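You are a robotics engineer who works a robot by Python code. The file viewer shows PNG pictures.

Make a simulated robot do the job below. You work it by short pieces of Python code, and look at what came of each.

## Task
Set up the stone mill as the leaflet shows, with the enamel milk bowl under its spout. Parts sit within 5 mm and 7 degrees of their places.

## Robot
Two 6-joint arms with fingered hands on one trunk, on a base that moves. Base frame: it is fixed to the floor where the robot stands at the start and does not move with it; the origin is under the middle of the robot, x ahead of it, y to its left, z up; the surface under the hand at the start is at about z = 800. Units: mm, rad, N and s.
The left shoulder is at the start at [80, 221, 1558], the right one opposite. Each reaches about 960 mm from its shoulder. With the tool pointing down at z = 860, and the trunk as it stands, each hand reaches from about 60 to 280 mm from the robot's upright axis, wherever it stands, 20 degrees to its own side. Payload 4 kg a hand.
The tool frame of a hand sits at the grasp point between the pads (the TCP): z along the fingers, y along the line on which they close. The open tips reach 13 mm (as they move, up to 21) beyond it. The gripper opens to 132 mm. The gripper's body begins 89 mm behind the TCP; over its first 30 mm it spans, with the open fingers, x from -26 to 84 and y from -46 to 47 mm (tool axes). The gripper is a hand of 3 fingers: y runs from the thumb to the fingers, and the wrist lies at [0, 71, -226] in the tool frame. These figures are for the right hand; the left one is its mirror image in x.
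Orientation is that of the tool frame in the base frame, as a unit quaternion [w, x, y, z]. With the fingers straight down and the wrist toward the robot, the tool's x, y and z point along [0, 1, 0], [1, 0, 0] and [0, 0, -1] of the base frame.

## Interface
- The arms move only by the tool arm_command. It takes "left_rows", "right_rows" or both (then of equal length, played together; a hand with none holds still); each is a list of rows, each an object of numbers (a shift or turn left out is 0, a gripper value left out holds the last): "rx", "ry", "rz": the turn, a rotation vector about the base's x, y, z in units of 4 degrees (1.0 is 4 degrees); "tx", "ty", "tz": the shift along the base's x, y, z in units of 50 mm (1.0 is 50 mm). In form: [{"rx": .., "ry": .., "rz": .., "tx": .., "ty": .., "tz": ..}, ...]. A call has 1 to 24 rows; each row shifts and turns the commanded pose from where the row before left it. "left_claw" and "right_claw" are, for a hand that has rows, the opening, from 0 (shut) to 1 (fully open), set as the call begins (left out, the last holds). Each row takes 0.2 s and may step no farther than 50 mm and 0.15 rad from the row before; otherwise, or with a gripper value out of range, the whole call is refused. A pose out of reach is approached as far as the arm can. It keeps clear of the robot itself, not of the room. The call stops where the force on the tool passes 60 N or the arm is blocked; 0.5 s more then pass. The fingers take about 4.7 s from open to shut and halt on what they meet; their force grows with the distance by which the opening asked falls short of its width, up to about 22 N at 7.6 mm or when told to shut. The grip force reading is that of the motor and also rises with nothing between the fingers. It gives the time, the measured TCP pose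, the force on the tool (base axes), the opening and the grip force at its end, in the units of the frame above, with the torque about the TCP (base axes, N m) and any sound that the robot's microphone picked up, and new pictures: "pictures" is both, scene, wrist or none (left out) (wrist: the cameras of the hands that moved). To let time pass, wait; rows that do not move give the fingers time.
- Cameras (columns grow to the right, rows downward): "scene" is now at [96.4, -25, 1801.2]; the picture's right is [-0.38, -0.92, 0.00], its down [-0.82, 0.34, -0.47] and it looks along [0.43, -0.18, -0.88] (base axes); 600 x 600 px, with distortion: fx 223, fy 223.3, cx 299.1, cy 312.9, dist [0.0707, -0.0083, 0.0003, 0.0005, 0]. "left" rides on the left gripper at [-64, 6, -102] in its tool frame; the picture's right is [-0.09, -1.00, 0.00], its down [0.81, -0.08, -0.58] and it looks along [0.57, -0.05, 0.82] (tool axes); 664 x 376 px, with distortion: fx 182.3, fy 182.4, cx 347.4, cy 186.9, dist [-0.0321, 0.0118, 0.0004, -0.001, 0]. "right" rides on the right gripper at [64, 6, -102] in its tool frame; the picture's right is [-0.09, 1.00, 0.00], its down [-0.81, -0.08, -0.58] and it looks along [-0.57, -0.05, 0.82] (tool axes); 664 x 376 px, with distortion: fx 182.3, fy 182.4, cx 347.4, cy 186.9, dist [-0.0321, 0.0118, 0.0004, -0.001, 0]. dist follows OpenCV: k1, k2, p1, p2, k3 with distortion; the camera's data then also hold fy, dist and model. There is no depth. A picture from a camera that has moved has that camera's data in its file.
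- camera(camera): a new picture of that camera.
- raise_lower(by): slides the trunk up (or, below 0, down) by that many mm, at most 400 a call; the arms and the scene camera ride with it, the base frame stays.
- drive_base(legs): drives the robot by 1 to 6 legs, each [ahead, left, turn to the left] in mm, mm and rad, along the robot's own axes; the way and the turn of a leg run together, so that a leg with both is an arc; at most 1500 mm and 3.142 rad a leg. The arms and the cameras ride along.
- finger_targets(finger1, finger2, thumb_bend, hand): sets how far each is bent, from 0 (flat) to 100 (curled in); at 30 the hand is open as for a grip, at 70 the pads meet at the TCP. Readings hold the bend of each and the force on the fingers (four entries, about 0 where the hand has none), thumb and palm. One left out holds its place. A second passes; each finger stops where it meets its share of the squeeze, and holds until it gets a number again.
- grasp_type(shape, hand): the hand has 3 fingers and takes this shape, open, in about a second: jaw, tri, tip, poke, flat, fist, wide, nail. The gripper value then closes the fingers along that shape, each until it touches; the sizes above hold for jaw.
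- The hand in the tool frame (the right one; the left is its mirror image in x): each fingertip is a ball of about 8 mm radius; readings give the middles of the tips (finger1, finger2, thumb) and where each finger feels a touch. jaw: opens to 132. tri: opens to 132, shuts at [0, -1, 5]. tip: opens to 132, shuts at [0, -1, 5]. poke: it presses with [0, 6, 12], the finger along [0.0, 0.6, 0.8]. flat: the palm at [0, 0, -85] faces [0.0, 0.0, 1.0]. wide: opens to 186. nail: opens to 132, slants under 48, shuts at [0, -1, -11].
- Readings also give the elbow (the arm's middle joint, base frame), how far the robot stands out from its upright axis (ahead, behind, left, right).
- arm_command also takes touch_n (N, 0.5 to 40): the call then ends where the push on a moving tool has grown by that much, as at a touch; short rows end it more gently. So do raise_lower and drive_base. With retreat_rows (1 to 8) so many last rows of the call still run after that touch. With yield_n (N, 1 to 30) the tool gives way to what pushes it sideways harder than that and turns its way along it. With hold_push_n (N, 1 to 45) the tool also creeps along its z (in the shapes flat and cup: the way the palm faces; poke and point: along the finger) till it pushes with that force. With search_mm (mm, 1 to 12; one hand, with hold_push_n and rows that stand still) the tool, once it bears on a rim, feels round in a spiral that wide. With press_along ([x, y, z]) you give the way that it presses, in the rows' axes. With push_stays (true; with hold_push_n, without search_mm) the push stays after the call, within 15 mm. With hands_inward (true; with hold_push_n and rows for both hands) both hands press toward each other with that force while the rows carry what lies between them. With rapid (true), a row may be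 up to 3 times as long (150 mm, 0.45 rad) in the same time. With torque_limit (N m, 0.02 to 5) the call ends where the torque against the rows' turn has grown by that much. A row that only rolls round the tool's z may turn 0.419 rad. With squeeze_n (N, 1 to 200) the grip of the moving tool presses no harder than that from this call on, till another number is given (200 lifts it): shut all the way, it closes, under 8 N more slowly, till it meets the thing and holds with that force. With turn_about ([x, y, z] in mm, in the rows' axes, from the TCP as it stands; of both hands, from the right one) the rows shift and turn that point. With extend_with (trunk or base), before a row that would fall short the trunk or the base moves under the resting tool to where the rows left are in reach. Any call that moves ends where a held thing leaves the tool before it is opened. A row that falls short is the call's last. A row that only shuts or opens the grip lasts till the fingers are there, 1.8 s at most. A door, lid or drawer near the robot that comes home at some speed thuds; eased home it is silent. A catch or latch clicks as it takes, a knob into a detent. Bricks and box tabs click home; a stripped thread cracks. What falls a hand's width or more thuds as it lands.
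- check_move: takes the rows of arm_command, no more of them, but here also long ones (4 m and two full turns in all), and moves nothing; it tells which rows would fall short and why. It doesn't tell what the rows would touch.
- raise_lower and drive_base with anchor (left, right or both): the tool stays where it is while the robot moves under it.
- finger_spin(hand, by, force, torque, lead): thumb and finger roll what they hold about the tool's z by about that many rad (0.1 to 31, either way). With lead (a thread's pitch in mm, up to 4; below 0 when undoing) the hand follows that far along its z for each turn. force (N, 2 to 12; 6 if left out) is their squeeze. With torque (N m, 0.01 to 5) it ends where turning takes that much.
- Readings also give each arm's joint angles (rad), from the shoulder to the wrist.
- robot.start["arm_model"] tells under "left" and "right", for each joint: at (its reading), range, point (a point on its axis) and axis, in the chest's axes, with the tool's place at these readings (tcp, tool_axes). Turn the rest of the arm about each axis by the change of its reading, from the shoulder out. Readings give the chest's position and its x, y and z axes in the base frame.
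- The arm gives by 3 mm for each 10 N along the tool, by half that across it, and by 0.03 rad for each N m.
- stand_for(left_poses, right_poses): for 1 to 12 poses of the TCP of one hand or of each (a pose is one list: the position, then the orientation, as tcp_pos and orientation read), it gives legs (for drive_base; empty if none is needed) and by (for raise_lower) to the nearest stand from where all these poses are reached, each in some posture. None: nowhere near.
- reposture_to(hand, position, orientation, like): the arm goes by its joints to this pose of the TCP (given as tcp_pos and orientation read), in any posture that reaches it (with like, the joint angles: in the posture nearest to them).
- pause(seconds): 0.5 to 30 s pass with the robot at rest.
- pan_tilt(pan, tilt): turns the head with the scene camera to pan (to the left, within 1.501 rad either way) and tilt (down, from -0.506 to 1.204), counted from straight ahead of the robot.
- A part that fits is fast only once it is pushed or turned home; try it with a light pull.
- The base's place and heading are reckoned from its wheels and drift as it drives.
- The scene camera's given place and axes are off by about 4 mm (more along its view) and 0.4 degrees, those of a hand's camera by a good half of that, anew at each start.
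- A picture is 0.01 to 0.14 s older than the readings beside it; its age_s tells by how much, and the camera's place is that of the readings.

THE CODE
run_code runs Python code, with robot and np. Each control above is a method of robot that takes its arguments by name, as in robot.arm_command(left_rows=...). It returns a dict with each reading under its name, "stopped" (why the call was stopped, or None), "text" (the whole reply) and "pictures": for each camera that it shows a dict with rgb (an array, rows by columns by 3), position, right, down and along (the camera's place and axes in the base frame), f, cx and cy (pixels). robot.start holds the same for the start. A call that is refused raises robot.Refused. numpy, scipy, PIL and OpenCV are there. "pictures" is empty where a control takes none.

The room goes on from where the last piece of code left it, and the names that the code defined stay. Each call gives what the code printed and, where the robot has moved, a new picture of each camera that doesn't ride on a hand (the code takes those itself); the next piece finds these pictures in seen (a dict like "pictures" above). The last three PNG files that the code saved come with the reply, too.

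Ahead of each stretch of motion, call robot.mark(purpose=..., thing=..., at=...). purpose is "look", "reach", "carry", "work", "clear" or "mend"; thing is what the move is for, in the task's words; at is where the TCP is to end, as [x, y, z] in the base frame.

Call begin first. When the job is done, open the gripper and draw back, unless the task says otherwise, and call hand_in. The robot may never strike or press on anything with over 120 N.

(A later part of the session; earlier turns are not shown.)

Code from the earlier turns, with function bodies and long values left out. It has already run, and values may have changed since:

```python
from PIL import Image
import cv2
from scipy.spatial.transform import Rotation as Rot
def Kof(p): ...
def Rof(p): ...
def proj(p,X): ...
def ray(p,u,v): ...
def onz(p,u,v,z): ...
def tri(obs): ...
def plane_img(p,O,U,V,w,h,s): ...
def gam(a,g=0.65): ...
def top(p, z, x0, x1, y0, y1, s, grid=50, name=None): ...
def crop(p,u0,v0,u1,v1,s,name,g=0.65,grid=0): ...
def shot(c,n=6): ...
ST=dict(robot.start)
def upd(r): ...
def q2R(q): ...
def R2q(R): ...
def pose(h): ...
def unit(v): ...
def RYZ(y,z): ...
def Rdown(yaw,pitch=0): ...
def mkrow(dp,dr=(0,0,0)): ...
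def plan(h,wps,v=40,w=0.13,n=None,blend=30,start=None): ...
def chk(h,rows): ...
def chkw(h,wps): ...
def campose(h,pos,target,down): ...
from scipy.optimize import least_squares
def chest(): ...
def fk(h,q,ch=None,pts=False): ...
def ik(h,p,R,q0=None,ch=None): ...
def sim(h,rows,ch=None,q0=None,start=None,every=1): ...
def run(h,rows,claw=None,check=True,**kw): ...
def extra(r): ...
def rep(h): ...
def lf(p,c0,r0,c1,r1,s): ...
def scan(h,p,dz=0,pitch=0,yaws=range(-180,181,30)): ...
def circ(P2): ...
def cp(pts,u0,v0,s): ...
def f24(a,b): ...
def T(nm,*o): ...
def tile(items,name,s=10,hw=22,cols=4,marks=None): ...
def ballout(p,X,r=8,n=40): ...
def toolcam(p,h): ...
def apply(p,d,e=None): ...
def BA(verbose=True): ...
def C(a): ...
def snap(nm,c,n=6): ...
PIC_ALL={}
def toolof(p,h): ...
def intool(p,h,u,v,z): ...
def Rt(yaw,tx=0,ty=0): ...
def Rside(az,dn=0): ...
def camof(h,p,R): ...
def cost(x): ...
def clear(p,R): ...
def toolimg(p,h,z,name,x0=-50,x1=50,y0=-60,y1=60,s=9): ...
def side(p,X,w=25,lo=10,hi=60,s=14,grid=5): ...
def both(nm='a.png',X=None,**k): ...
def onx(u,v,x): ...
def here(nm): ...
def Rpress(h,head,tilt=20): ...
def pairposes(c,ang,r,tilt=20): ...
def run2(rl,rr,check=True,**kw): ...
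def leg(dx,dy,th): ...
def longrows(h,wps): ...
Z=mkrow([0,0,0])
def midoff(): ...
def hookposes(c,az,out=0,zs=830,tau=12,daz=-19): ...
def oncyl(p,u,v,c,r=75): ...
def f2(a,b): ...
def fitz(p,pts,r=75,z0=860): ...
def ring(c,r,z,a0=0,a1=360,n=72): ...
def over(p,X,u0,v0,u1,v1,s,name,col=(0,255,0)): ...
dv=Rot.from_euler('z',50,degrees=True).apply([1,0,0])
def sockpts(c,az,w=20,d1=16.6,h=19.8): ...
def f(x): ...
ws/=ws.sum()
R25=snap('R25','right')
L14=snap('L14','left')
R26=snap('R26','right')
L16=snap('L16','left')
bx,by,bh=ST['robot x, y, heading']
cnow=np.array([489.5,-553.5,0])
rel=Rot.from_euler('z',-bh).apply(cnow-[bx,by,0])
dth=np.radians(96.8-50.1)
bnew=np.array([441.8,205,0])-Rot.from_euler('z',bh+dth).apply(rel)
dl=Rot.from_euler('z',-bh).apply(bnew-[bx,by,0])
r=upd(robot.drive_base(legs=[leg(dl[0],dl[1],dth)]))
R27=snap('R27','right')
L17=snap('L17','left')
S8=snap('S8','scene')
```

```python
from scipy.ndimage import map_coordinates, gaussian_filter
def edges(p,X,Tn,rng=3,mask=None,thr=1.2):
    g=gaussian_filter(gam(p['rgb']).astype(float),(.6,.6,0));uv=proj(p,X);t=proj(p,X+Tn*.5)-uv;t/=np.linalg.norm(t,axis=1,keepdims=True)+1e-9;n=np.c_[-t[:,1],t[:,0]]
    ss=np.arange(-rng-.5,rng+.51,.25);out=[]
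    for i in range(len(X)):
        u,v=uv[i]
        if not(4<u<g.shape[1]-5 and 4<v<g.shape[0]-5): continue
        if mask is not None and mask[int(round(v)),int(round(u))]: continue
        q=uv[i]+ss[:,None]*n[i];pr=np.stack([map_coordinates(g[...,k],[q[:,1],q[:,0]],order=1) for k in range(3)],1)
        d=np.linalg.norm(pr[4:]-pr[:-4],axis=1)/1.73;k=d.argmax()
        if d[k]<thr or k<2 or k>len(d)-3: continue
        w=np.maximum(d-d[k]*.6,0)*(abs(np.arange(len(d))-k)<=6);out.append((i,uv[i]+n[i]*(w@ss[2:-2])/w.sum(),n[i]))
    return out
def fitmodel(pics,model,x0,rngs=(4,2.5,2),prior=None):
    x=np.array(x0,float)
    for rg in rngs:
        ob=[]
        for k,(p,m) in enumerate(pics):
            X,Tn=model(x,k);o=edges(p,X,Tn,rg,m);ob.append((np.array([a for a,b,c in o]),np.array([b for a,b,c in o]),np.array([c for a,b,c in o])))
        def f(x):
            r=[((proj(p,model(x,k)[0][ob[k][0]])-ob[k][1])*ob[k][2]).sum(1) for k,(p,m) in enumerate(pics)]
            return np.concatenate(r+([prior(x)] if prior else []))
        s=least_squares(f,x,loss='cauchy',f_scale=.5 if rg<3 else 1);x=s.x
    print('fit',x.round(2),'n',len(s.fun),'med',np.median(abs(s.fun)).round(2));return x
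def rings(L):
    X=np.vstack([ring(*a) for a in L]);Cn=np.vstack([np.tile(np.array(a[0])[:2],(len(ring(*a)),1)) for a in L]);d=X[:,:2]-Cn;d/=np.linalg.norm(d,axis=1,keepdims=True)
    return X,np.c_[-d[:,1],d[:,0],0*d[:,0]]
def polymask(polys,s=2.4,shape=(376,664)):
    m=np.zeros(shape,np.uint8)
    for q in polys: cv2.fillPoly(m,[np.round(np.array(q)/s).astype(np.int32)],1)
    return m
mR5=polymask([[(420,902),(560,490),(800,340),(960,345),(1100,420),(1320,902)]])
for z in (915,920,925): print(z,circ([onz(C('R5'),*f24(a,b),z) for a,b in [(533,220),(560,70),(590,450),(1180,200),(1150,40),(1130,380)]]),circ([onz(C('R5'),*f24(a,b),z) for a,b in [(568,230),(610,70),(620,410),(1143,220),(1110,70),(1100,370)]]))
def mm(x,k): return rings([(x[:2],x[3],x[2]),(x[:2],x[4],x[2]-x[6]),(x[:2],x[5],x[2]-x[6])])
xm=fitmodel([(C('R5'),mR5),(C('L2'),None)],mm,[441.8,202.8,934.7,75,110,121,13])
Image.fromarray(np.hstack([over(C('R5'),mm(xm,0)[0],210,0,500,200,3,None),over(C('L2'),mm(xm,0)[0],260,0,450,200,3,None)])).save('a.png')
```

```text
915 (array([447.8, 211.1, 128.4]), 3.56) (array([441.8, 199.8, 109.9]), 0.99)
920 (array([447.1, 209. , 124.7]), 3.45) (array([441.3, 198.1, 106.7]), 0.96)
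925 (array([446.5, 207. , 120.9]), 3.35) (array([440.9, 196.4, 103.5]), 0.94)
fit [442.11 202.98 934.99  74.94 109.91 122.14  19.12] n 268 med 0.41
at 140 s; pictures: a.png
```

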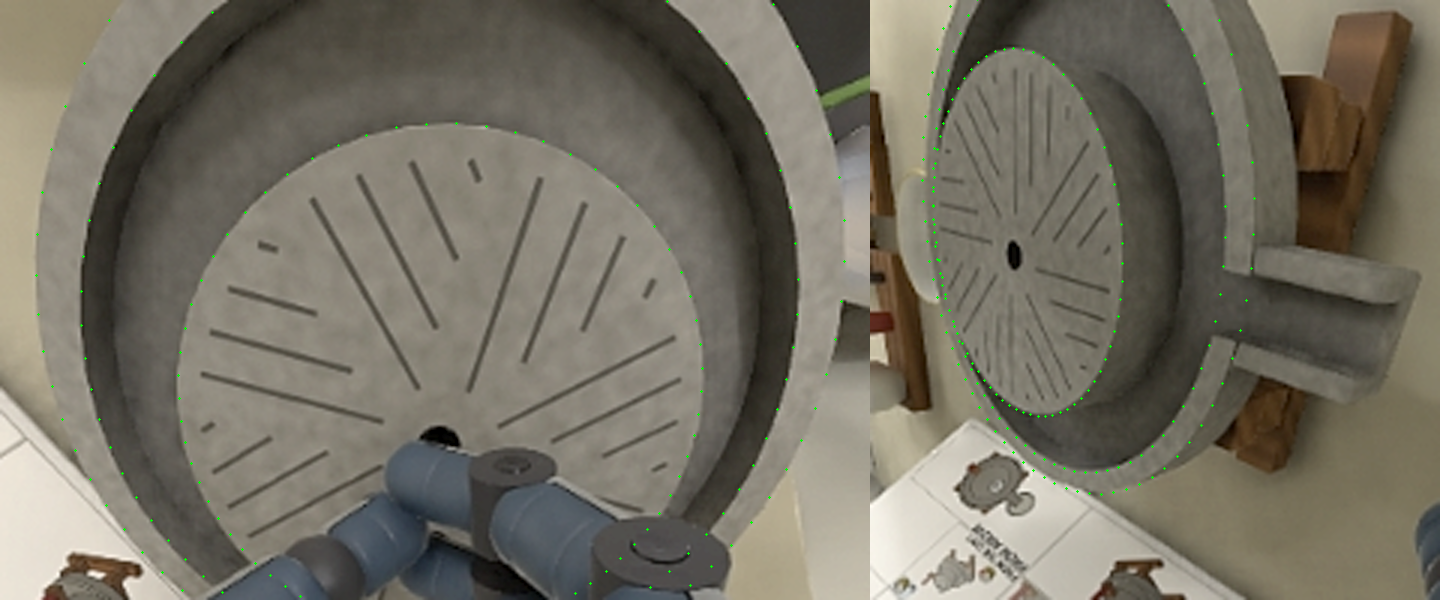

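```python
handR=[[(405,902),(428,570),(490,515),(500,445),(600,430),(622,495),(600,560),(665,780),(665,830),(1010,810),(1040,420),(1085,325),(1200,355),(1285,470),(1320,902)],[(400,0),(720,0),(650,255),(560,285)]]
handL=[[(290,902),(370,720),(480,400),(640,335),(790,325),(790,460),(660,560),(625,790),(1000,790),(1010,570),(890,460),(940,395),(1170,500),(1260,902)],[(1270,340),(1594,60),(1594,430),(1270,425)]]
runR=[[(295,380),(400,305),(700,240),(780,265),(798,430),(720,510),(600,562),(440,560)]]
runL=[[(762,330),(800,220),(900,120),(1000,92),(1200,82),(1310,140),(1340,240),(1280,400),(1100,570),(900,600),(780,520)]]
def mill(x,k): return rings([(x[:2],75,x[2],0,360,120),(x[:2],110,x[2]-19.1,0,360,120),(x[:2],122,x[2]-19.1,0,360,120)])
def runner_model(cams):
    def f(x,k):
        a=np.degrees(np.arctan2(*(cams[k]['position']-x[:3])[1::-1]));a=round(a/5)*5 if 'a%d'%k not in f.__dict__ else f.__dict__['a%d'%k];f.__dict__['a%d'%k]=a
        X,Tn=rings([((0,0),75,58.2,0,360,100),((0,0),75,0,a-50,a+50,40)]);R=Rot.from_rotvec(np.radians([x[3],x[4],0]));return x[:3]+R.apply(X),R.apply(Tn)
    return f
print(fitz(R27,[f24(*q) for q in [(852,530),(830,480),(830,620),(760,700),(660,758),(388,670),(410,615),(410,740)]],110,916))
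print(fitz(L17,[f24(*q) for q in [(683,290),(700,200),(760,105),(850,47),(930,36),(1020,68)]],110,916))
def fitall(Rp,Lp,m0,r0):
    o={}
    ims=[]
    for nm,p,hd,ru,box in (('R',Rp,handR,runR,(110,80,400,360)),('L',Lp,handL,runL,(250,0,570,280))):
        xm_=fitmodel([(p,polymask(hd+ru))],mill,m0[nm]);rm=runner_model([p]);xr=fitmodel([(p,polymask(hd))],rm,r0[nm],rngs=(6,4,2.5,2))
        print(nm,'mill-runner',(xm_-xr[:3]).round(2));o[nm]=(xm_,xr);ims.append(over(p,np.vstack([mill(xm_,0)[0],rm(xr,0)[0]]),*box,2.6,None))
    Image.fromarray(np.hstack(ims)).save('a.png');return o
m0={'R':fitz(R27,[f24(*q) for q in [(852,530),(830,480),(830,620),(760,700),(660,758),(388,670),(410,615),(410,740)]],110,916)[0]+[0,0,19],'L':fitz(L17,[f24(*q) for q in [(683,290),(700,200),(760,105),(850,47),(930,36),(1020,68)]],110,916)[0]+[0,0,19]}
F=fitall(R27,L17,m0,{'R':[453,203,978,0,0],'L':[453,203,977,0,0]})
```

```text
(array([438.16 , 201.276, 908.566]), np.float64(1.6574718677982077))
(array([439.925, 199.001, 907.252]), np.float64(0.25766659027434))
fit [439.58 201.3  932.79] n 152 med 0.17
fit [453.03 202.97 979.18   0.28  -1.18] n 105 med 0.25
R mill-runner [-13.45  -1.67 -46.39]
fit [438.68 199.56 934.84] n 66 med 0.14
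fit [452.34 203.26 980.86   0.23  -0.91] n 102 med 0.19
L mill-runner [-13.66  -3.7  -46.02]
at 140 s; pictures: a.png
```

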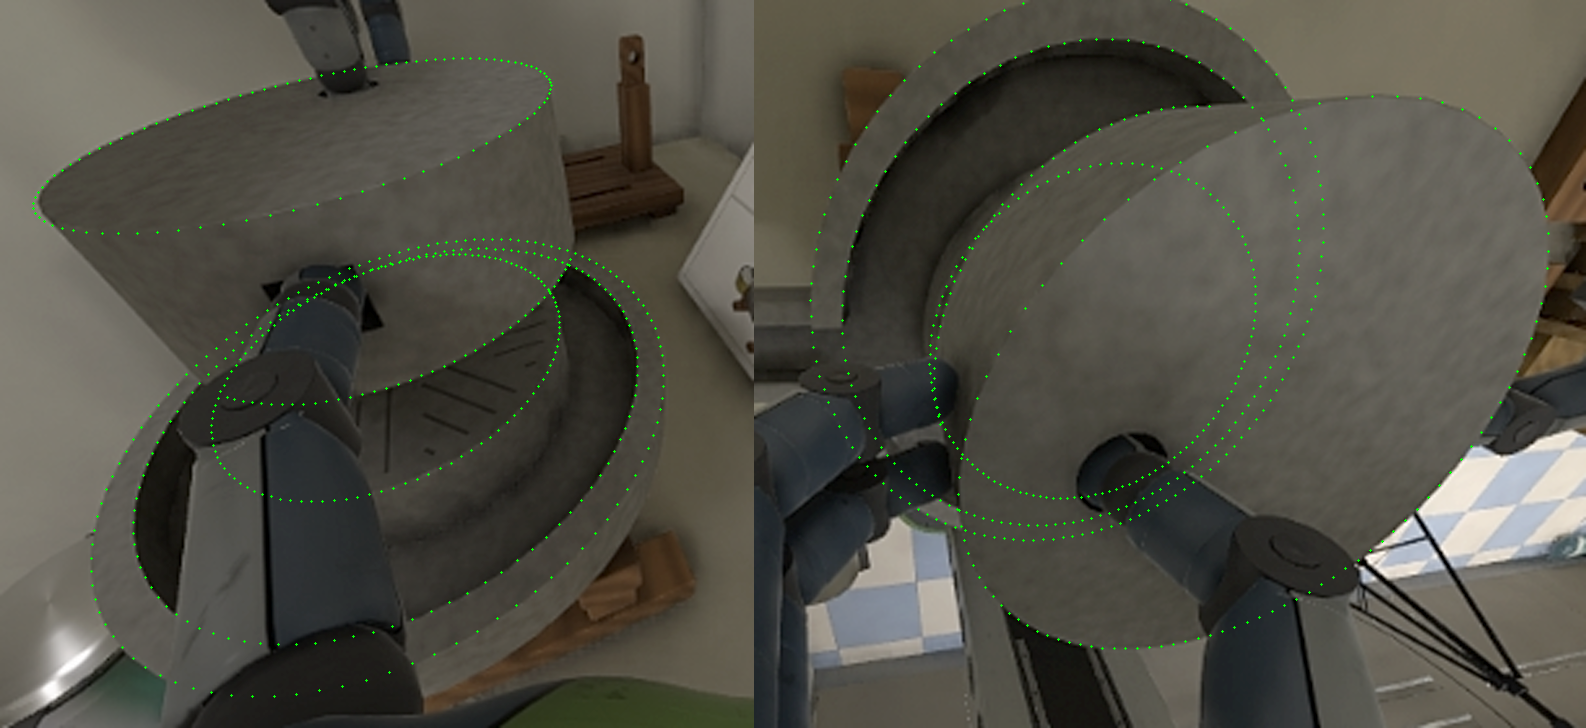

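```python
a=onz(L17,*f24(650,266),915.7);b=onz(L17,*f24(548,267),915.7);print('spout az',np.degrees(np.arctan2(*(b-a)[1::-1])))
a=onz(L17,*f24(680,303),915.7);b=onz(L17,*f24(534,303),915.7);print('spout az',np.degrees(np.arctan2(*(b-a)[1::-1])))
d=np.array([-13.55,-2.7,-12]);ws=np.array([.4,.9,1,1,.9,.4]);ws/=ws.sum();rows=[mkrow(d*w) for w in ws]
run2(rows,rows)
r=upd(robot.raise_lower(by=-12,touch_n=8));extra(r)
R28=snap('R28','right');L18=snap('L18','left')
F=fitall(R28,L18,{k:F[k][0] for k in F},{k:F[k][1]+[-13.5,-2.7,-24,0,0] for k in F})
```

```text
spout az 98.76763986445222
spout az 97.28446398777774
  >> left_touch: [[-10.4, 15.1, 6.1], [9.9, 15.5, 6.3], [-0.4, -13.9, 3.6]]
  >> right_touch: [-, -, [6.2, -72.7, -5.9]]
t 141.8 stop: None left [ 431.6  263.4 1012.8] y [-0.103  0.972 -0.211] z [ 0.017 -0.21  -0.978] 
  F [-0.5, 1.0, -14.8] T [0.24, 0.05, -0.01] w 21.7 gf 22.3 ff [9.4, 9.9, 0.0, 0.0, 18.1, 0.1] 
  q [0.15, 0.019, 0.0, 1.773, 0.941, -1.864, 1.628] tips [[-11.0, 20.5, 5.2], [12.0, 20.3, 4.8], [-0.1, -18.8, 4.3]] chest [5.9, 32.4, 1556.5]
t 141.8 stop: None right [ 518.5  121.8 1000.9] y [ 0.982 -0.183  0.041] z [ 0.184  0.982 -0.032] 
  F [0.0, -1.2, -9.7] T [-0.07, -0.74, 0.06] w 131.3 gf 0.1 ff [0.0, 0.0, 0.0, 0.1, 10.4, 0.0] 
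  q [0.014, 0.305, 0.0, 0.771, 1.34, -1.868, -0.552] tips [[12.2, 73.9, 5.0], [-12.2, 74.1, 4.9], [-0.9, -75.1, 4.2]] chest [5.9, 32.4, 1556.5]
  >> left_touch: [[-9.9, 14.6, 6.7], [10.0, 15.3, 6.6], [0.9, -13.3, 2.5]]
  >> right_touch: [-, -, [7.5, -71.5, -5.7]]
fit [440.45 201.17 932.62] n 156 med 0.18
fit [438.72 201.72 953.57   1.21  -0.89] n 109 med 0.28
R mill-runner [  1.74  -0.56 -20.95]
fit [439.25 199.68 934.22] n 68 med 0.14
fit [437.52 201.53 955.05   1.31  -0.96] n 104 med 0.23
L mill-runner [  1.73  -1.85 -20.83]
at 144 s; pictures: scene, a.png
```

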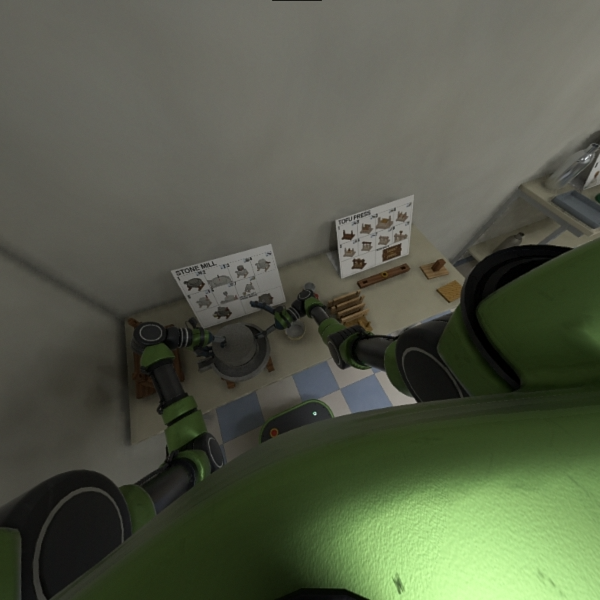

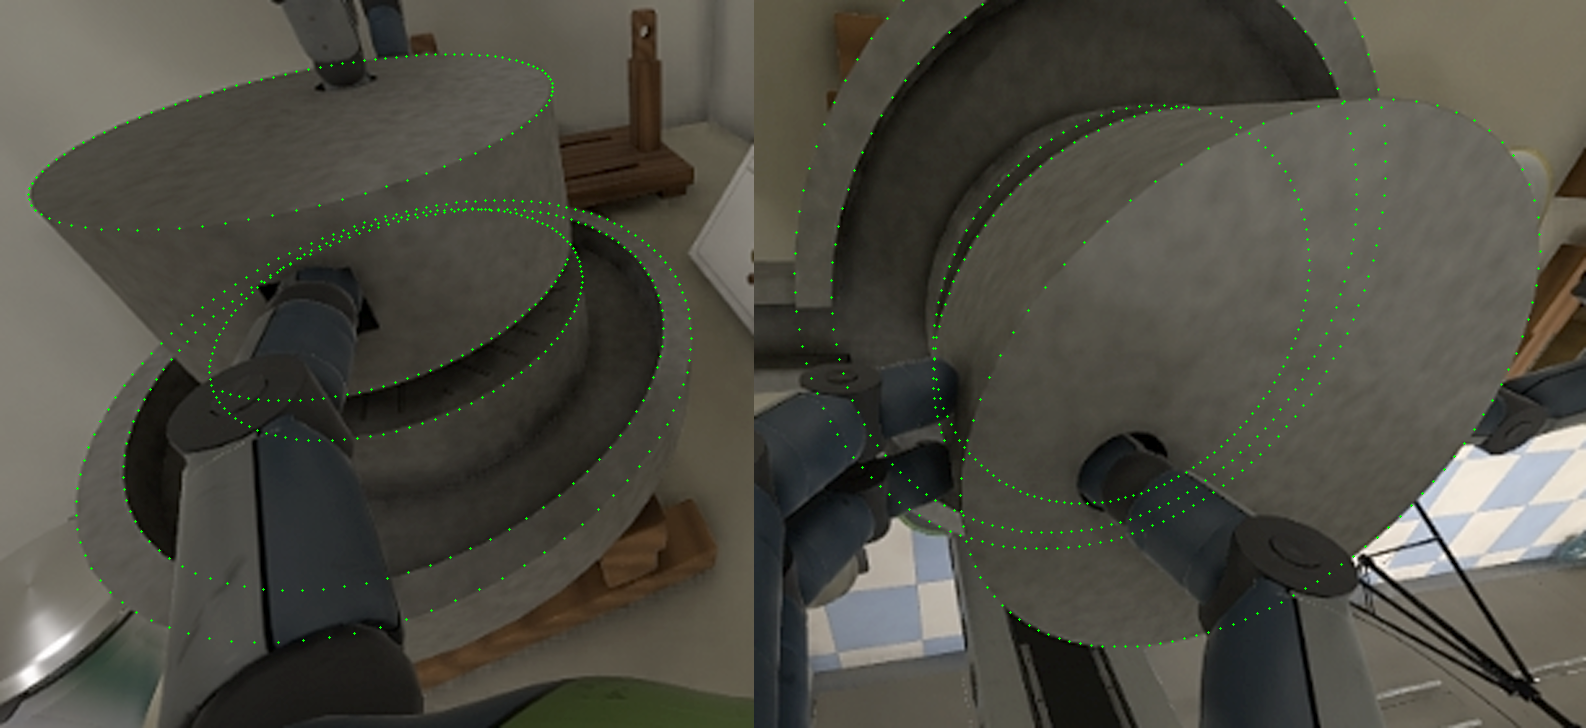

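```python
zr=pose('right')[1].apply([0,0,1]);rv=zr*0.02
print((Rot.from_rotvec(rv)*pose('right')[1]).apply([0,1,0]))
d=np.array([1.7,-.4,-.5])
run2([mkrow(d/3)]*3,[mkrow((d+[0,0,3])/3,rv/3)]*3)
R28=snap('R28','right');L18=snap('L18','left')
F=fitall(R28,L18,{k:F[k][0] for k in F},{k:F[k][1]+[1.7,-1,1,-1,0] for k in F})
```

```text
[ 0.983 -0.182  0.022]
  >> left_touch: [[-9.4, 15.3, 5.6], [9.7, 15.1, 6.0], [0.4, -13.7, 2.9]]
  >> right_touch: [-, -, [7.6, -71.9, -3.7]]
t 144.7 stop: None left [ 433.7  262.7 1000.8] y [-0.106  0.971 -0.213] z [ 0.019 -0.212 -0.977] 
  F [0.1, 1.6, -14.3] T [0.09, 0.04, 0.01] w 21.7 gf 22.2 ff [9.4, 9.7, 0.0, 0.0, 17.1, 0.0] 
  q [0.148, 0.024, 0.0, 1.765, 0.942, -1.861, 1.627] tips [[-11.0, 20.5, 5.2], [12.0, 20.3, 4.8], [-0.1, -18.8, 4.3]] chest [6.7, 32.0, 1545.0]
t 144.7 stop: None right [520.  122.2 993.5] y [ 0.983 -0.182  0.03 ] z [ 0.183  0.983 -0.03 ] 
  F [-0.9, -0.6, -11.9] T [-0.1, -0.79, 0.1] w 131.6 gf 0.1 ff [0.1, 0.0, 0.0, 0.0, 11.5, 0.0] 
  q [0.016, 0.312, 0.0, 0.763, 1.347, -1.876, -0.543] tips [[12.2, 73.9, 5.0], [-12.2, 74.1, 4.9], [0.1, -75.4, 3.8]] chest [6.7, 32.0, 1545.0]
fit [440.71 199.67 933.76] n 153 med 0.21
fit [441.41 198.75 955.61  -0.06  -1.06] n 105 med 0.35
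R mill-runner [ -0.7    0.91 -21.85]
fit [437.41 200.43 934.31] n 64 med 0.17
fit [438.3  201.21 955.88  -0.09  -0.99] n 100 med 0.19
L mill-runner [ -0.89  -0.79 -21.57]
at 145 s; pictures: scene, a.png
```

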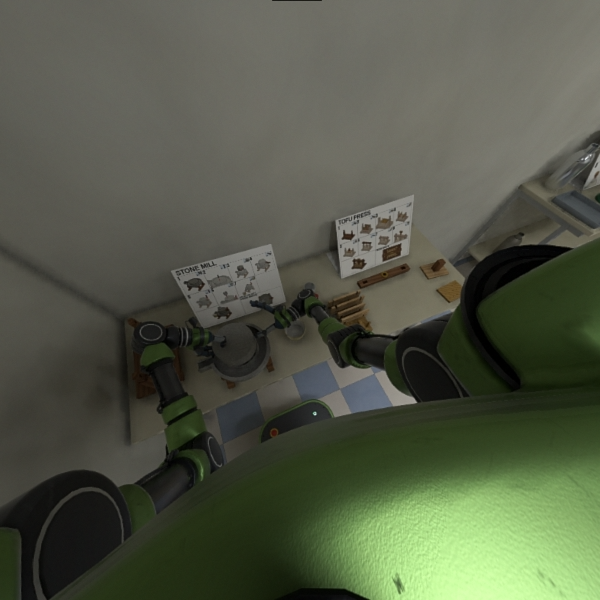

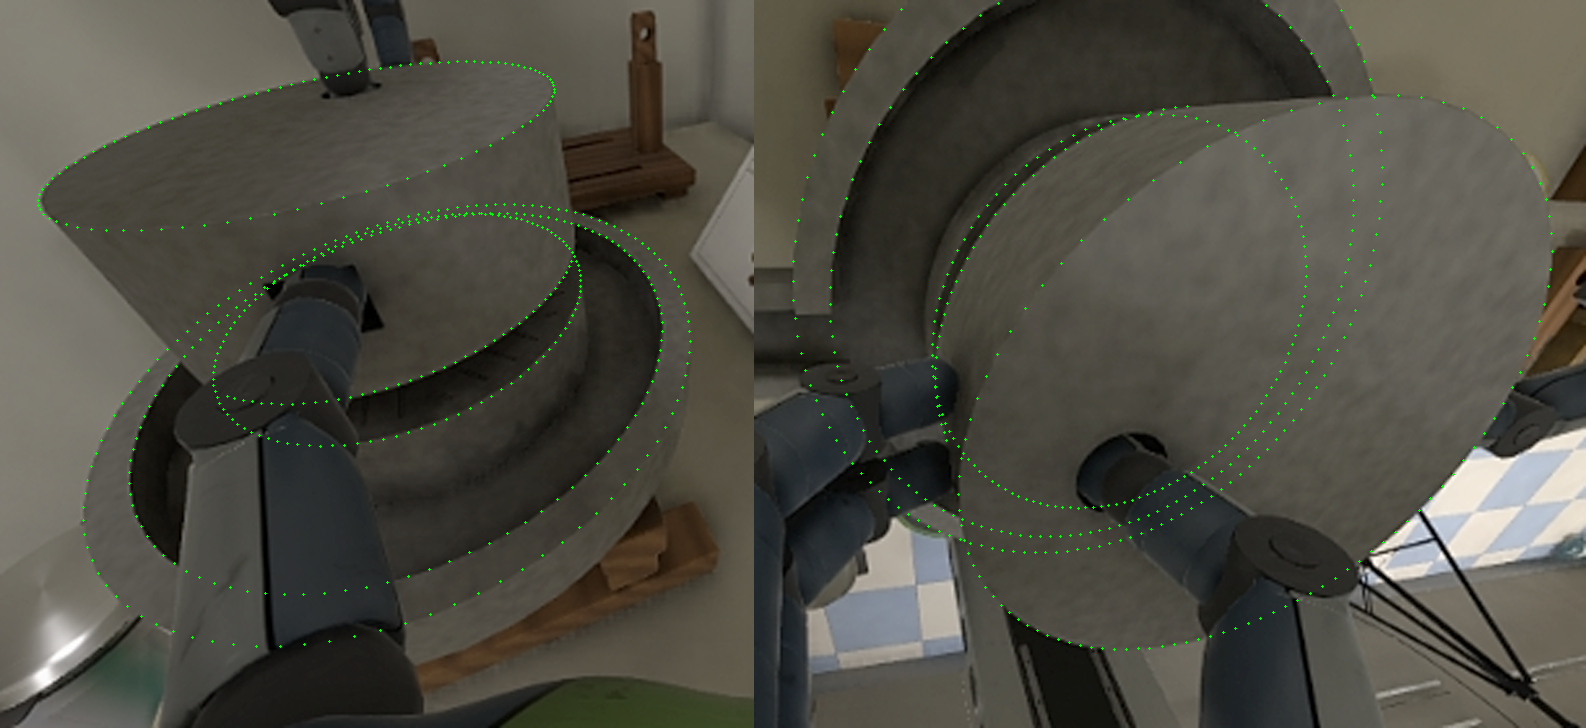

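```python
z0=pose('left')[0][2]
r=upd(robot.raise_lower(by=-25,touch_n=7));extra(r);rep('left');rep('right');dz=pose('left')[0][2]-z0;print(dz)
R29=snap('R29','right');L19=snap('L19','left')
F=fitall(R29,L19,{k:F[k][0] for k in F},{k:F[k][1]+[0,0,max(dz,-21.7),0,0] for k in F})
```

```text
>> left_touch: [[-10.4, 14.4, 6.0], [10.3, 14.3, 6.3], [0.4, -14.1, 2.6]]
  >> right_touch: [-, -, [6.9, -71.2, -3.7]]
t 146.8 stop: the force on the tool changed by as much as was asked; the commanded pose is now the measured one left [431.9 262.5 981.2] y [-0.106  0.971 -0.215] z [ 0.02  -0.214 -0.977] 
  F [0.2, -0.7, -12.3] T [0.09, 0.01, -0.01] w 21.9 gf 22.0 ff [9.6, 10.2, 0.1, 0.0, 19.9, 0.1] 
  q [0.148, 0.026, 0.0, 1.772, 0.944, -1.864, 1.635] tips [[-12.4, 19.5, 5.0], [11.1, 20.0, 5.0], [-0.1, -18.8, 4.3]] chest [6.1, 32.6, 1524.0]
t 146.8 stop: the force on the tool changed by as much as was asked; the commanded pose is now the measured one right [520.4 120.6 972.1] y [ 0.983 -0.18   0.039] z [ 0.182  0.983 -0.031] 
  F [-0.2, 0.2, -2.6] T [-0.04, -0.15, 0.03] w 131.1 gf 0.0 ff [0.0, 0.0, 0.0, 0.0, 2.2, 0.0] 
  q [0.016, 0.314, 0.0, 0.766, 1.344, -1.876, -0.55] tips [[12.2, 73.9, 5.0], [-12.2, 74.1, 4.9], [0.1, -75.4, 3.8]] chest [6.1, 32.6, 1524.0]
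-19.59999999999991
fit [441.52 200.67 933.64] n 129 med 0.15
fit [440.58 200.09 936.47   0.34  -0.15] n 109 med 0.23
R mill-runner [ 0.95  0.58 -2.82]
fit [438.13 200.15 933.81] n 56 med 0.11
fit [437.57 200.19 936.58   0.09   0.05] n 97 med 0.17
L mill-runner [ 0.57 -0.04 -2.76]
at 147 s; pictures: scene, a.png
```

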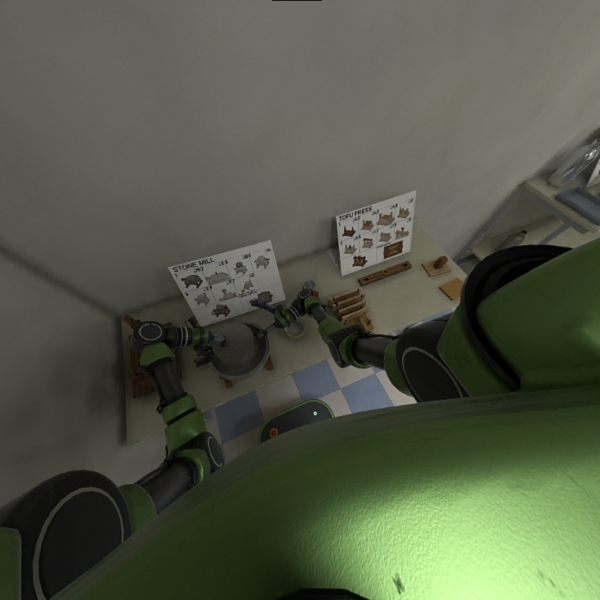

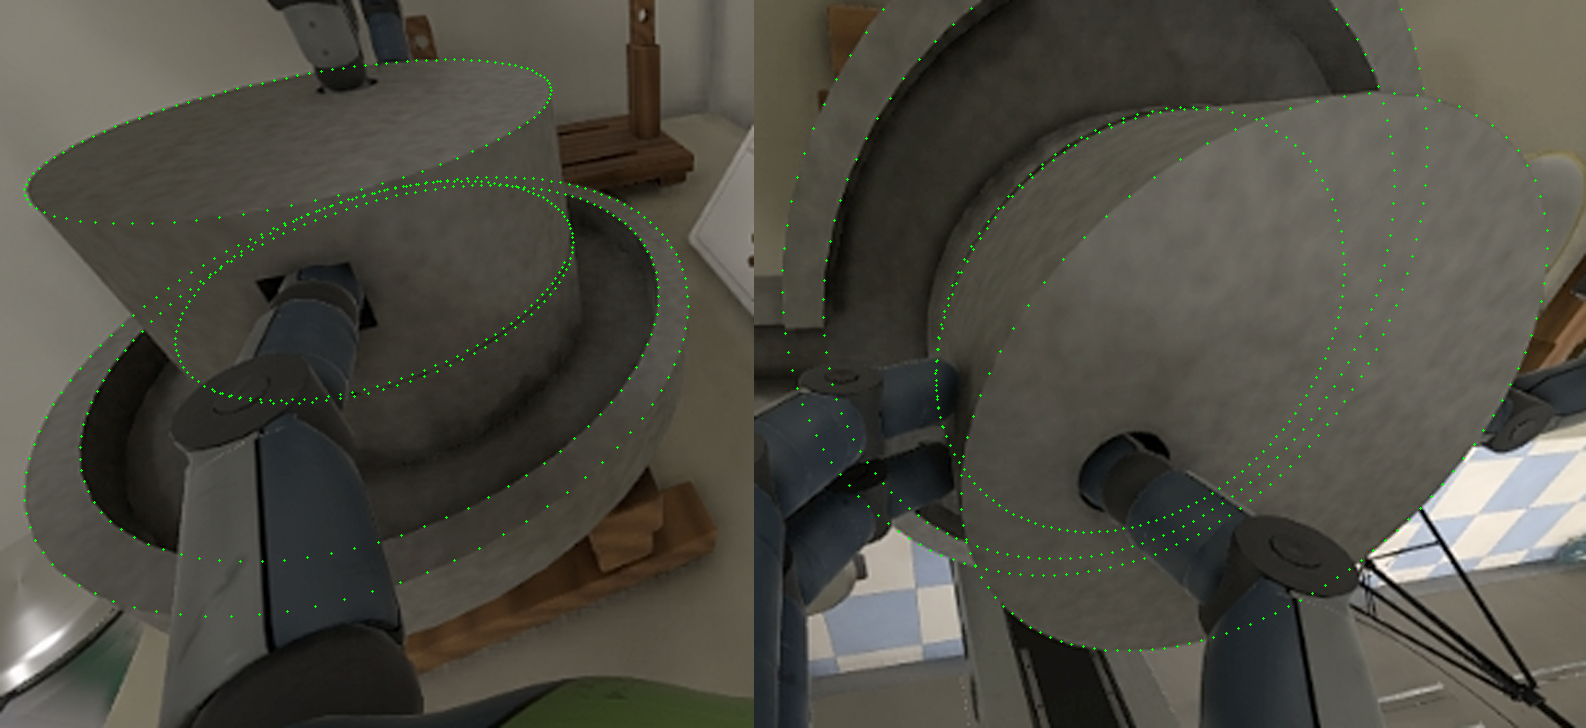

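```python
run2([mkrow([0,0,-.8])]*4+[Z]*2,[mkrow([0,0,-.4])]*4+[Z]*2)
R29=snap('R29','right');L19=snap('L19','left')
F=fitall(R29,L19,{k:F[k][0] for k in F},{k:F[k][1] for k in F})
crop(R29,180,140,380,300,7,'b.png');top(L19,F['L'][1][2]+58.2,340,540,100,400,4.5,25,'c.png');
```

```text
>> left_mean force: [-1.08, -0.73, -8.12]
  >> left_touch: [[-10.5, 14.8, 5.8], [10.5, 13.8, 6.4], [0.4, -14.0, 2.8]]
  >> right_mean force: [0.22, 0.42, -1.3]
  >> right_touch: [-, -, [8.4, -71.8, -2.7]]
t 148.2 stop: None left [431.7 262.6 980.9] y [-0.106  0.971 -0.215] z [ 0.022 -0.214 -0.977] 
  F [-0.6, -0.9, -7.9] T [0.12, 0.05, 0.02] w 21.9 gf 22.5 ff [9.5, 10.2, 0.0, 0.0, 20.6, 0.1] 
  q [0.15, 0.028, 0.0, 1.766, 0.944, -1.864, 1.632] tips [[-12.4, 19.5, 5.0], [11.1, 20.0, 5.0], [-0.1, -18.8, 4.3]] chest [5.7, 31.6, 1522.9]
t 148.2 stop: None right [520.1 120.6 971.5] y [ 0.983 -0.182  0.036] z [ 0.183  0.983 -0.028] 
  F [-0.3, -0.4, -2.4] T [-0.02, -0.15, 0.01] w 132.0 gf 0.0 ff [0.1, 0.0, 0.1, 0.0, 1.6, 0.0] 
  q [0.016, 0.316, 0.0, 0.759, 1.344, -1.874, -0.548] tips [[12.2, 73.9, 5.0], [-12.2, 74.1, 4.9], [0.1, -75.4, 3.8]] chest [5.7, 31.6, 1522.9]
fit [441.56 199.02 933.82] n 131 med 0.14
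fit [440.61 198.56 936.58   0.15  -0.14] n 110 med 0.19
R mill-runner [ 0.95  0.46 -2.76]
fit [438.05 200.13 933.89] n 55 med 0.17
fit [437.45 200.15 936.48   0.09   0.06] n 99 med 0.17
L mill-runner [ 0.6  -0.02 -2.59]
at 148 s; pictures: scene, a.png, b.png, c.png
```

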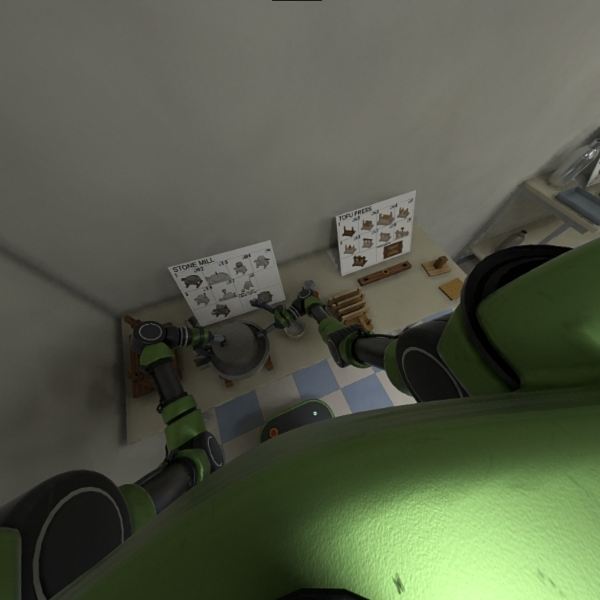

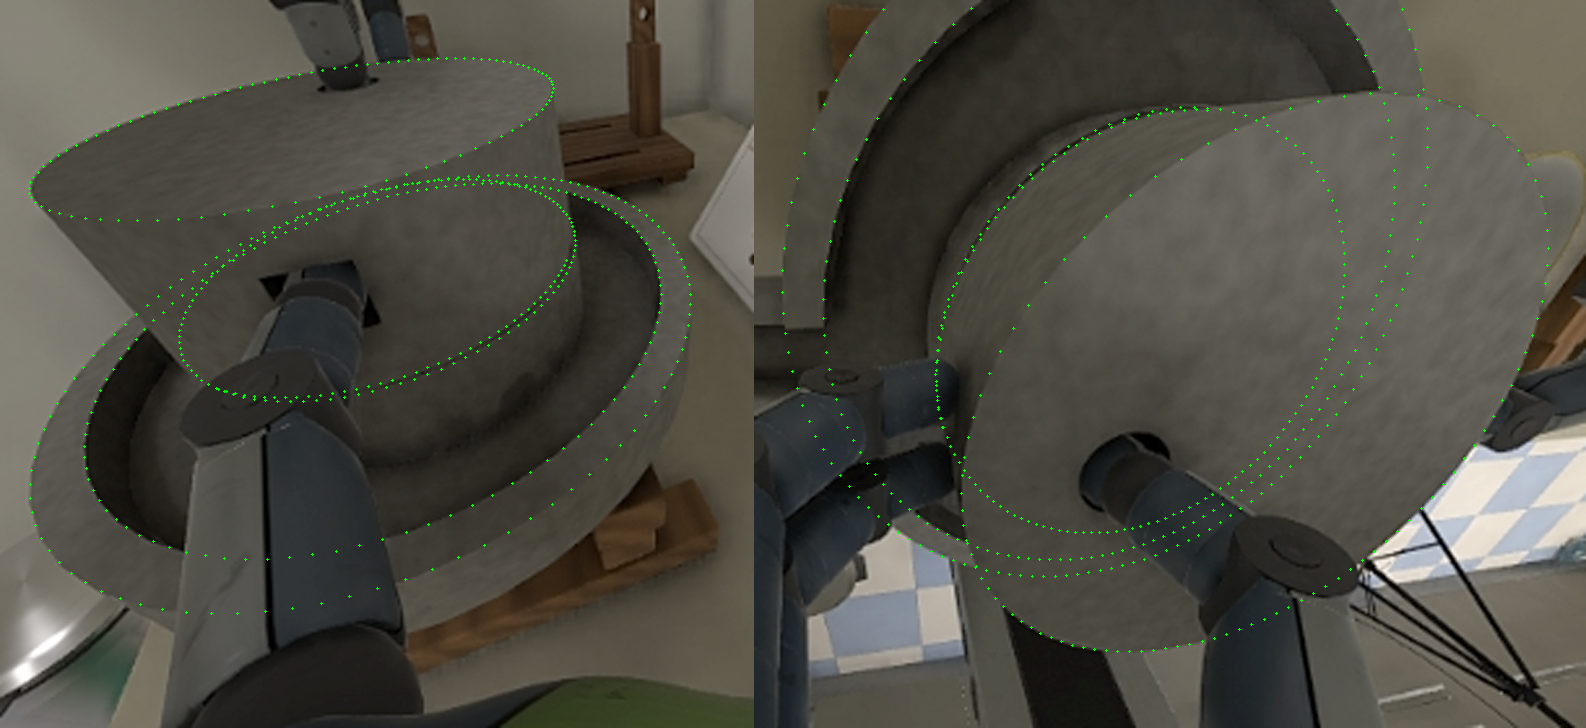

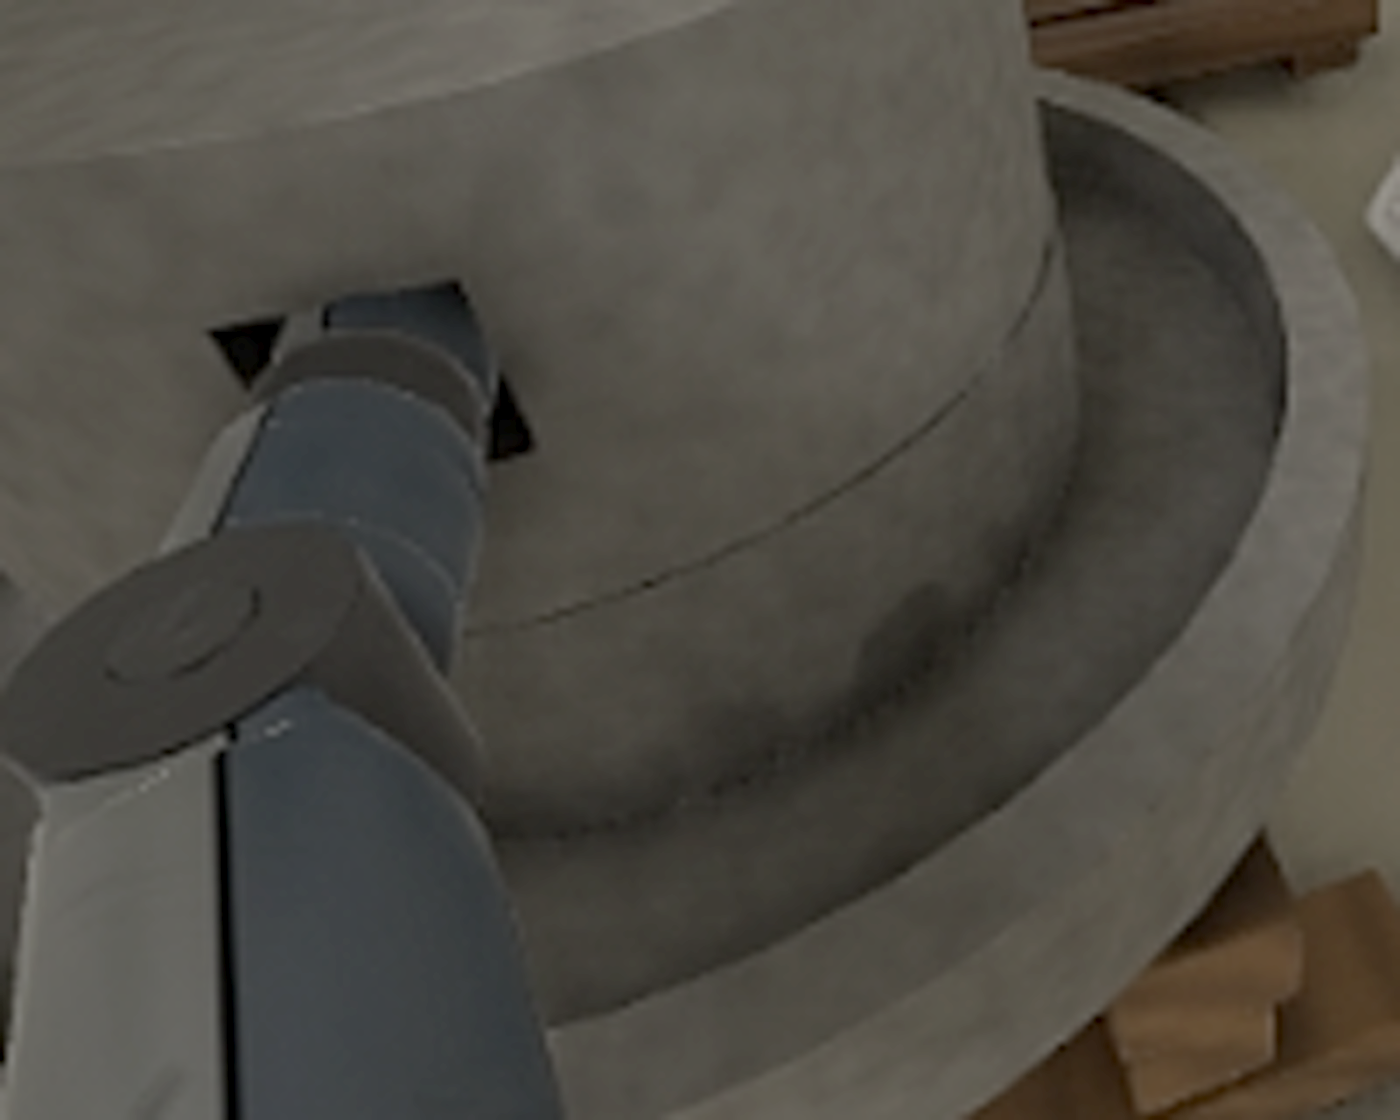

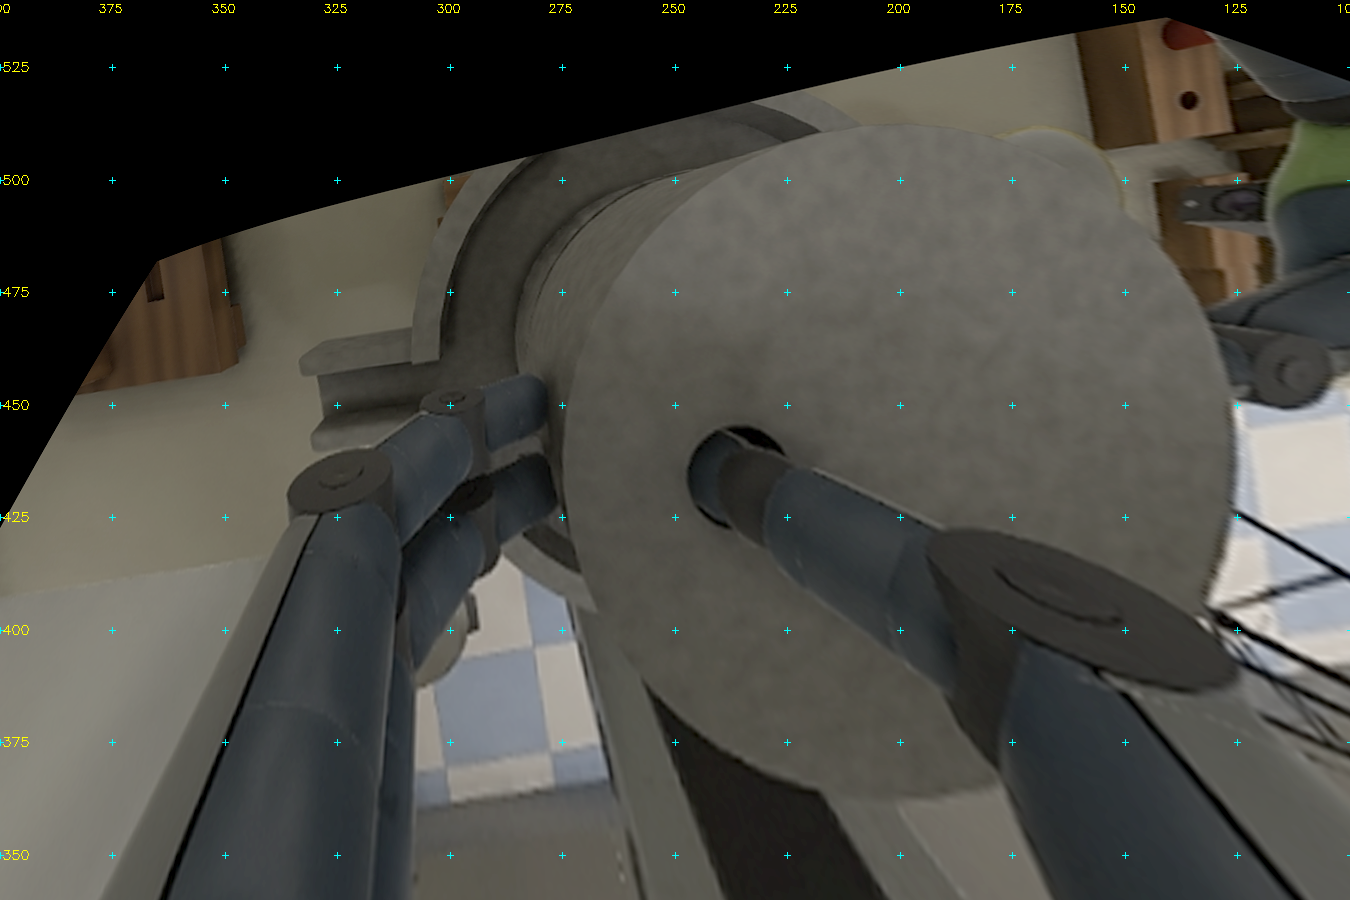

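```python
S=snap('S20','scene');Ra=snap('R20','right');La=snap('L20','left')
crop(S,100,60,500,460,2.5,'a.png');crop(Ra,0,0,664,376,1.6,'b.png');crop(La,0,0,664,376,1.6,'c.png')
```

```text
at 148 s; pictures: a.png, b.png, c.png
```

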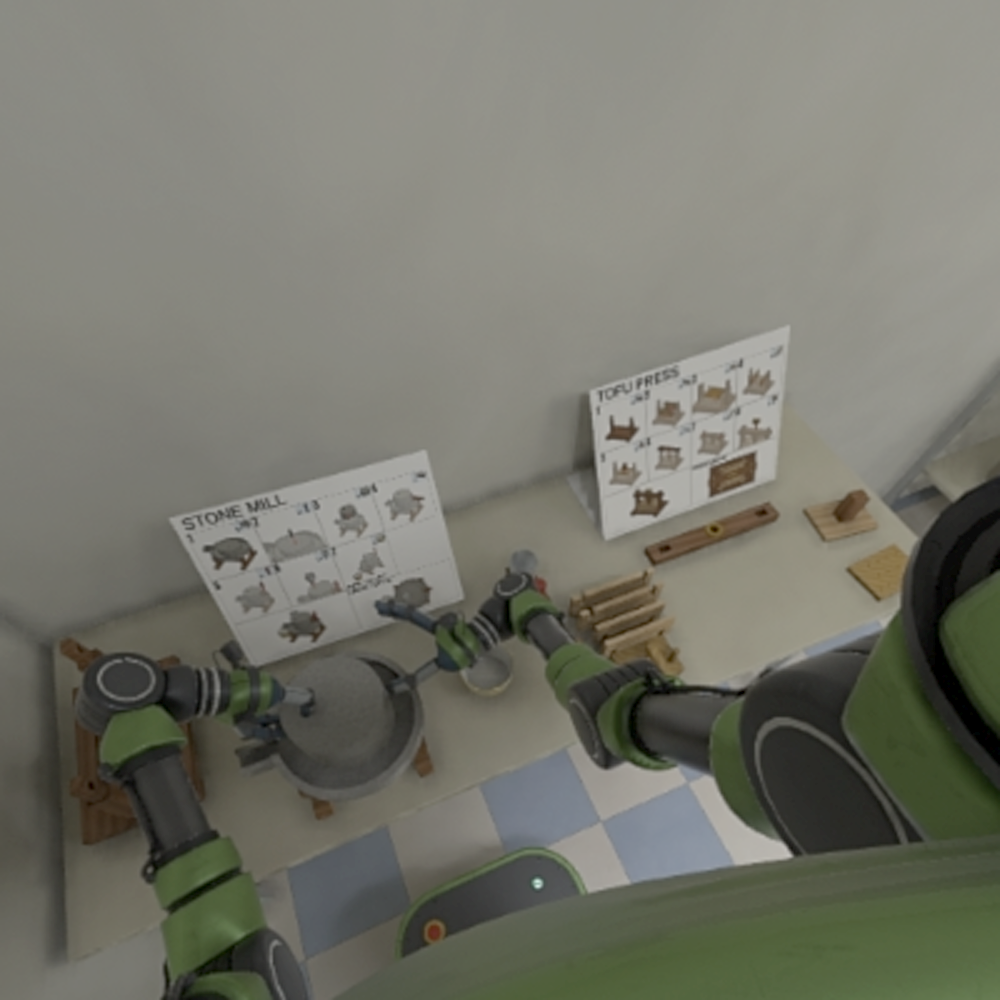

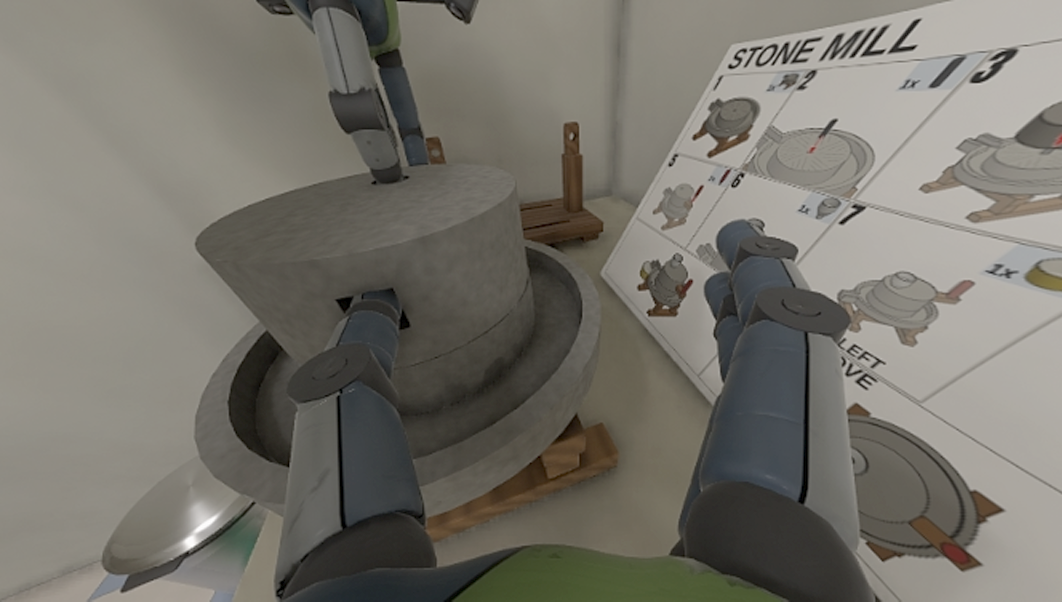

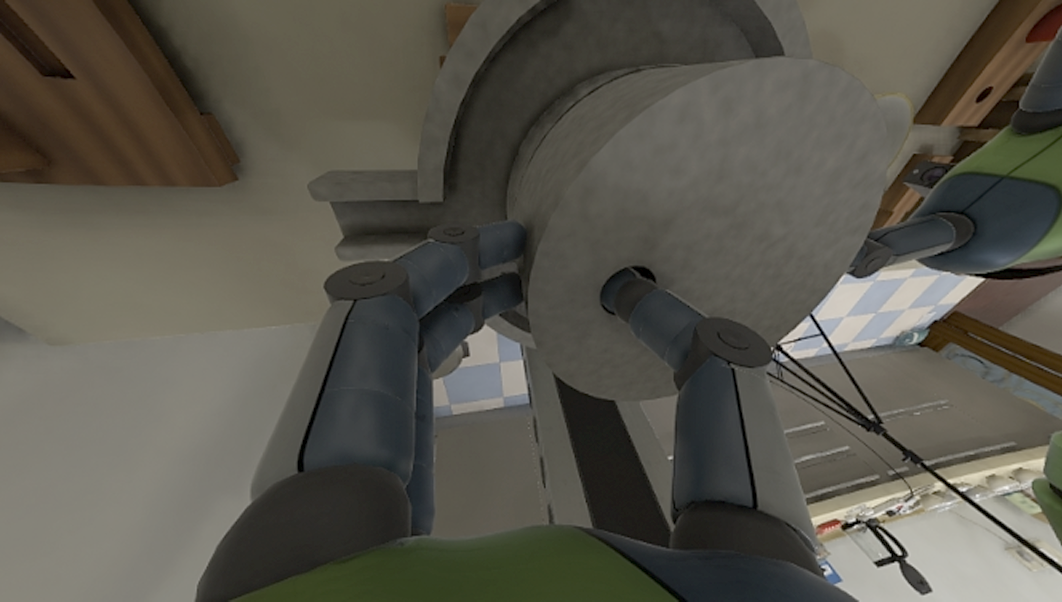

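```python
rep('left');rep('right')
print(ST['left_bend'],ST['right_bend'],ST['trunk travel left (down, up)'])
print(list(PIC_ALL.keys()))
top(S,801,300,800,-350,150,2,50,'a.png');
```

```text
t 148.2 stop: None left [431.7 262.6 980.9] y [-0.106  0.971 -0.215] z [ 0.022 -0.214 -0.977] 
  F [-0.6, -0.9, -7.9] T [0.12, 0.05, 0.02] w 21.9 gf 22.5 ff [9.5, 10.2, 0.0, 0.0, 20.6, 0.1] 
  q [0.15, 0.028, 0.0, 1.766, 0.944, -1.864, 1.632] tips [[-12.4, 19.5, 5.0], [11.1, 20.0, 5.0], [-0.1, -18.8, 4.3]] chest [5.7, 31.6, 1522.9]
t 148.2 stop: None right [520.1 120.6 971.5] y [ 0.983 -0.182  0.036] z [ 0.183  0.983 -0.028] 
  F [-0.3, -0.4, -2.4] T [-0.02, -0.15, 0.01] w 132.0 gf 0.0 ff [0.1, 0.0, 0.1, 0.0, 1.6, 0.0] 
  q [0.016, 0.316, 0.0, 0.759, 1.344, -1.874, -0.548] tips [[12.2, 73.9, 5.0], [-12.2, 74.1, 4.9], [0.1, -75.4, 3.8]] chest [5.7, 31.6, 1522.9]
[63.0, 63.0, 64.0] [30.0, 30.0, 29.0] [-776.0, 64.0]
['R2', 'L2b', 'R3', 'R4', 'R5', 'L3', 'S3', 'R6', 'L4', 'S4', 'R7', 'R8', 'R9', 'R10', 'R11', 'R12', 'L5', 'S5', 'Rx', 'Lx', 'S6', 'R13', 'R14', 'R15', 'R16', 'R17', 'L6', 'S7', 'R18', 'L7', 'R19', 'L8', 'R20', 'L9', 'R21', 'L10', 'R22', 'L11', 'R23', 'L12', 'R24', 'L13', 'R25', 'L14', 'L15', 'R26', 'L16', 'R27', 'L17', 'S8', 'R28', 'L18', 'R29', 'L19', 'S20', 'L20']
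at 148 s; pictures: a.png
```

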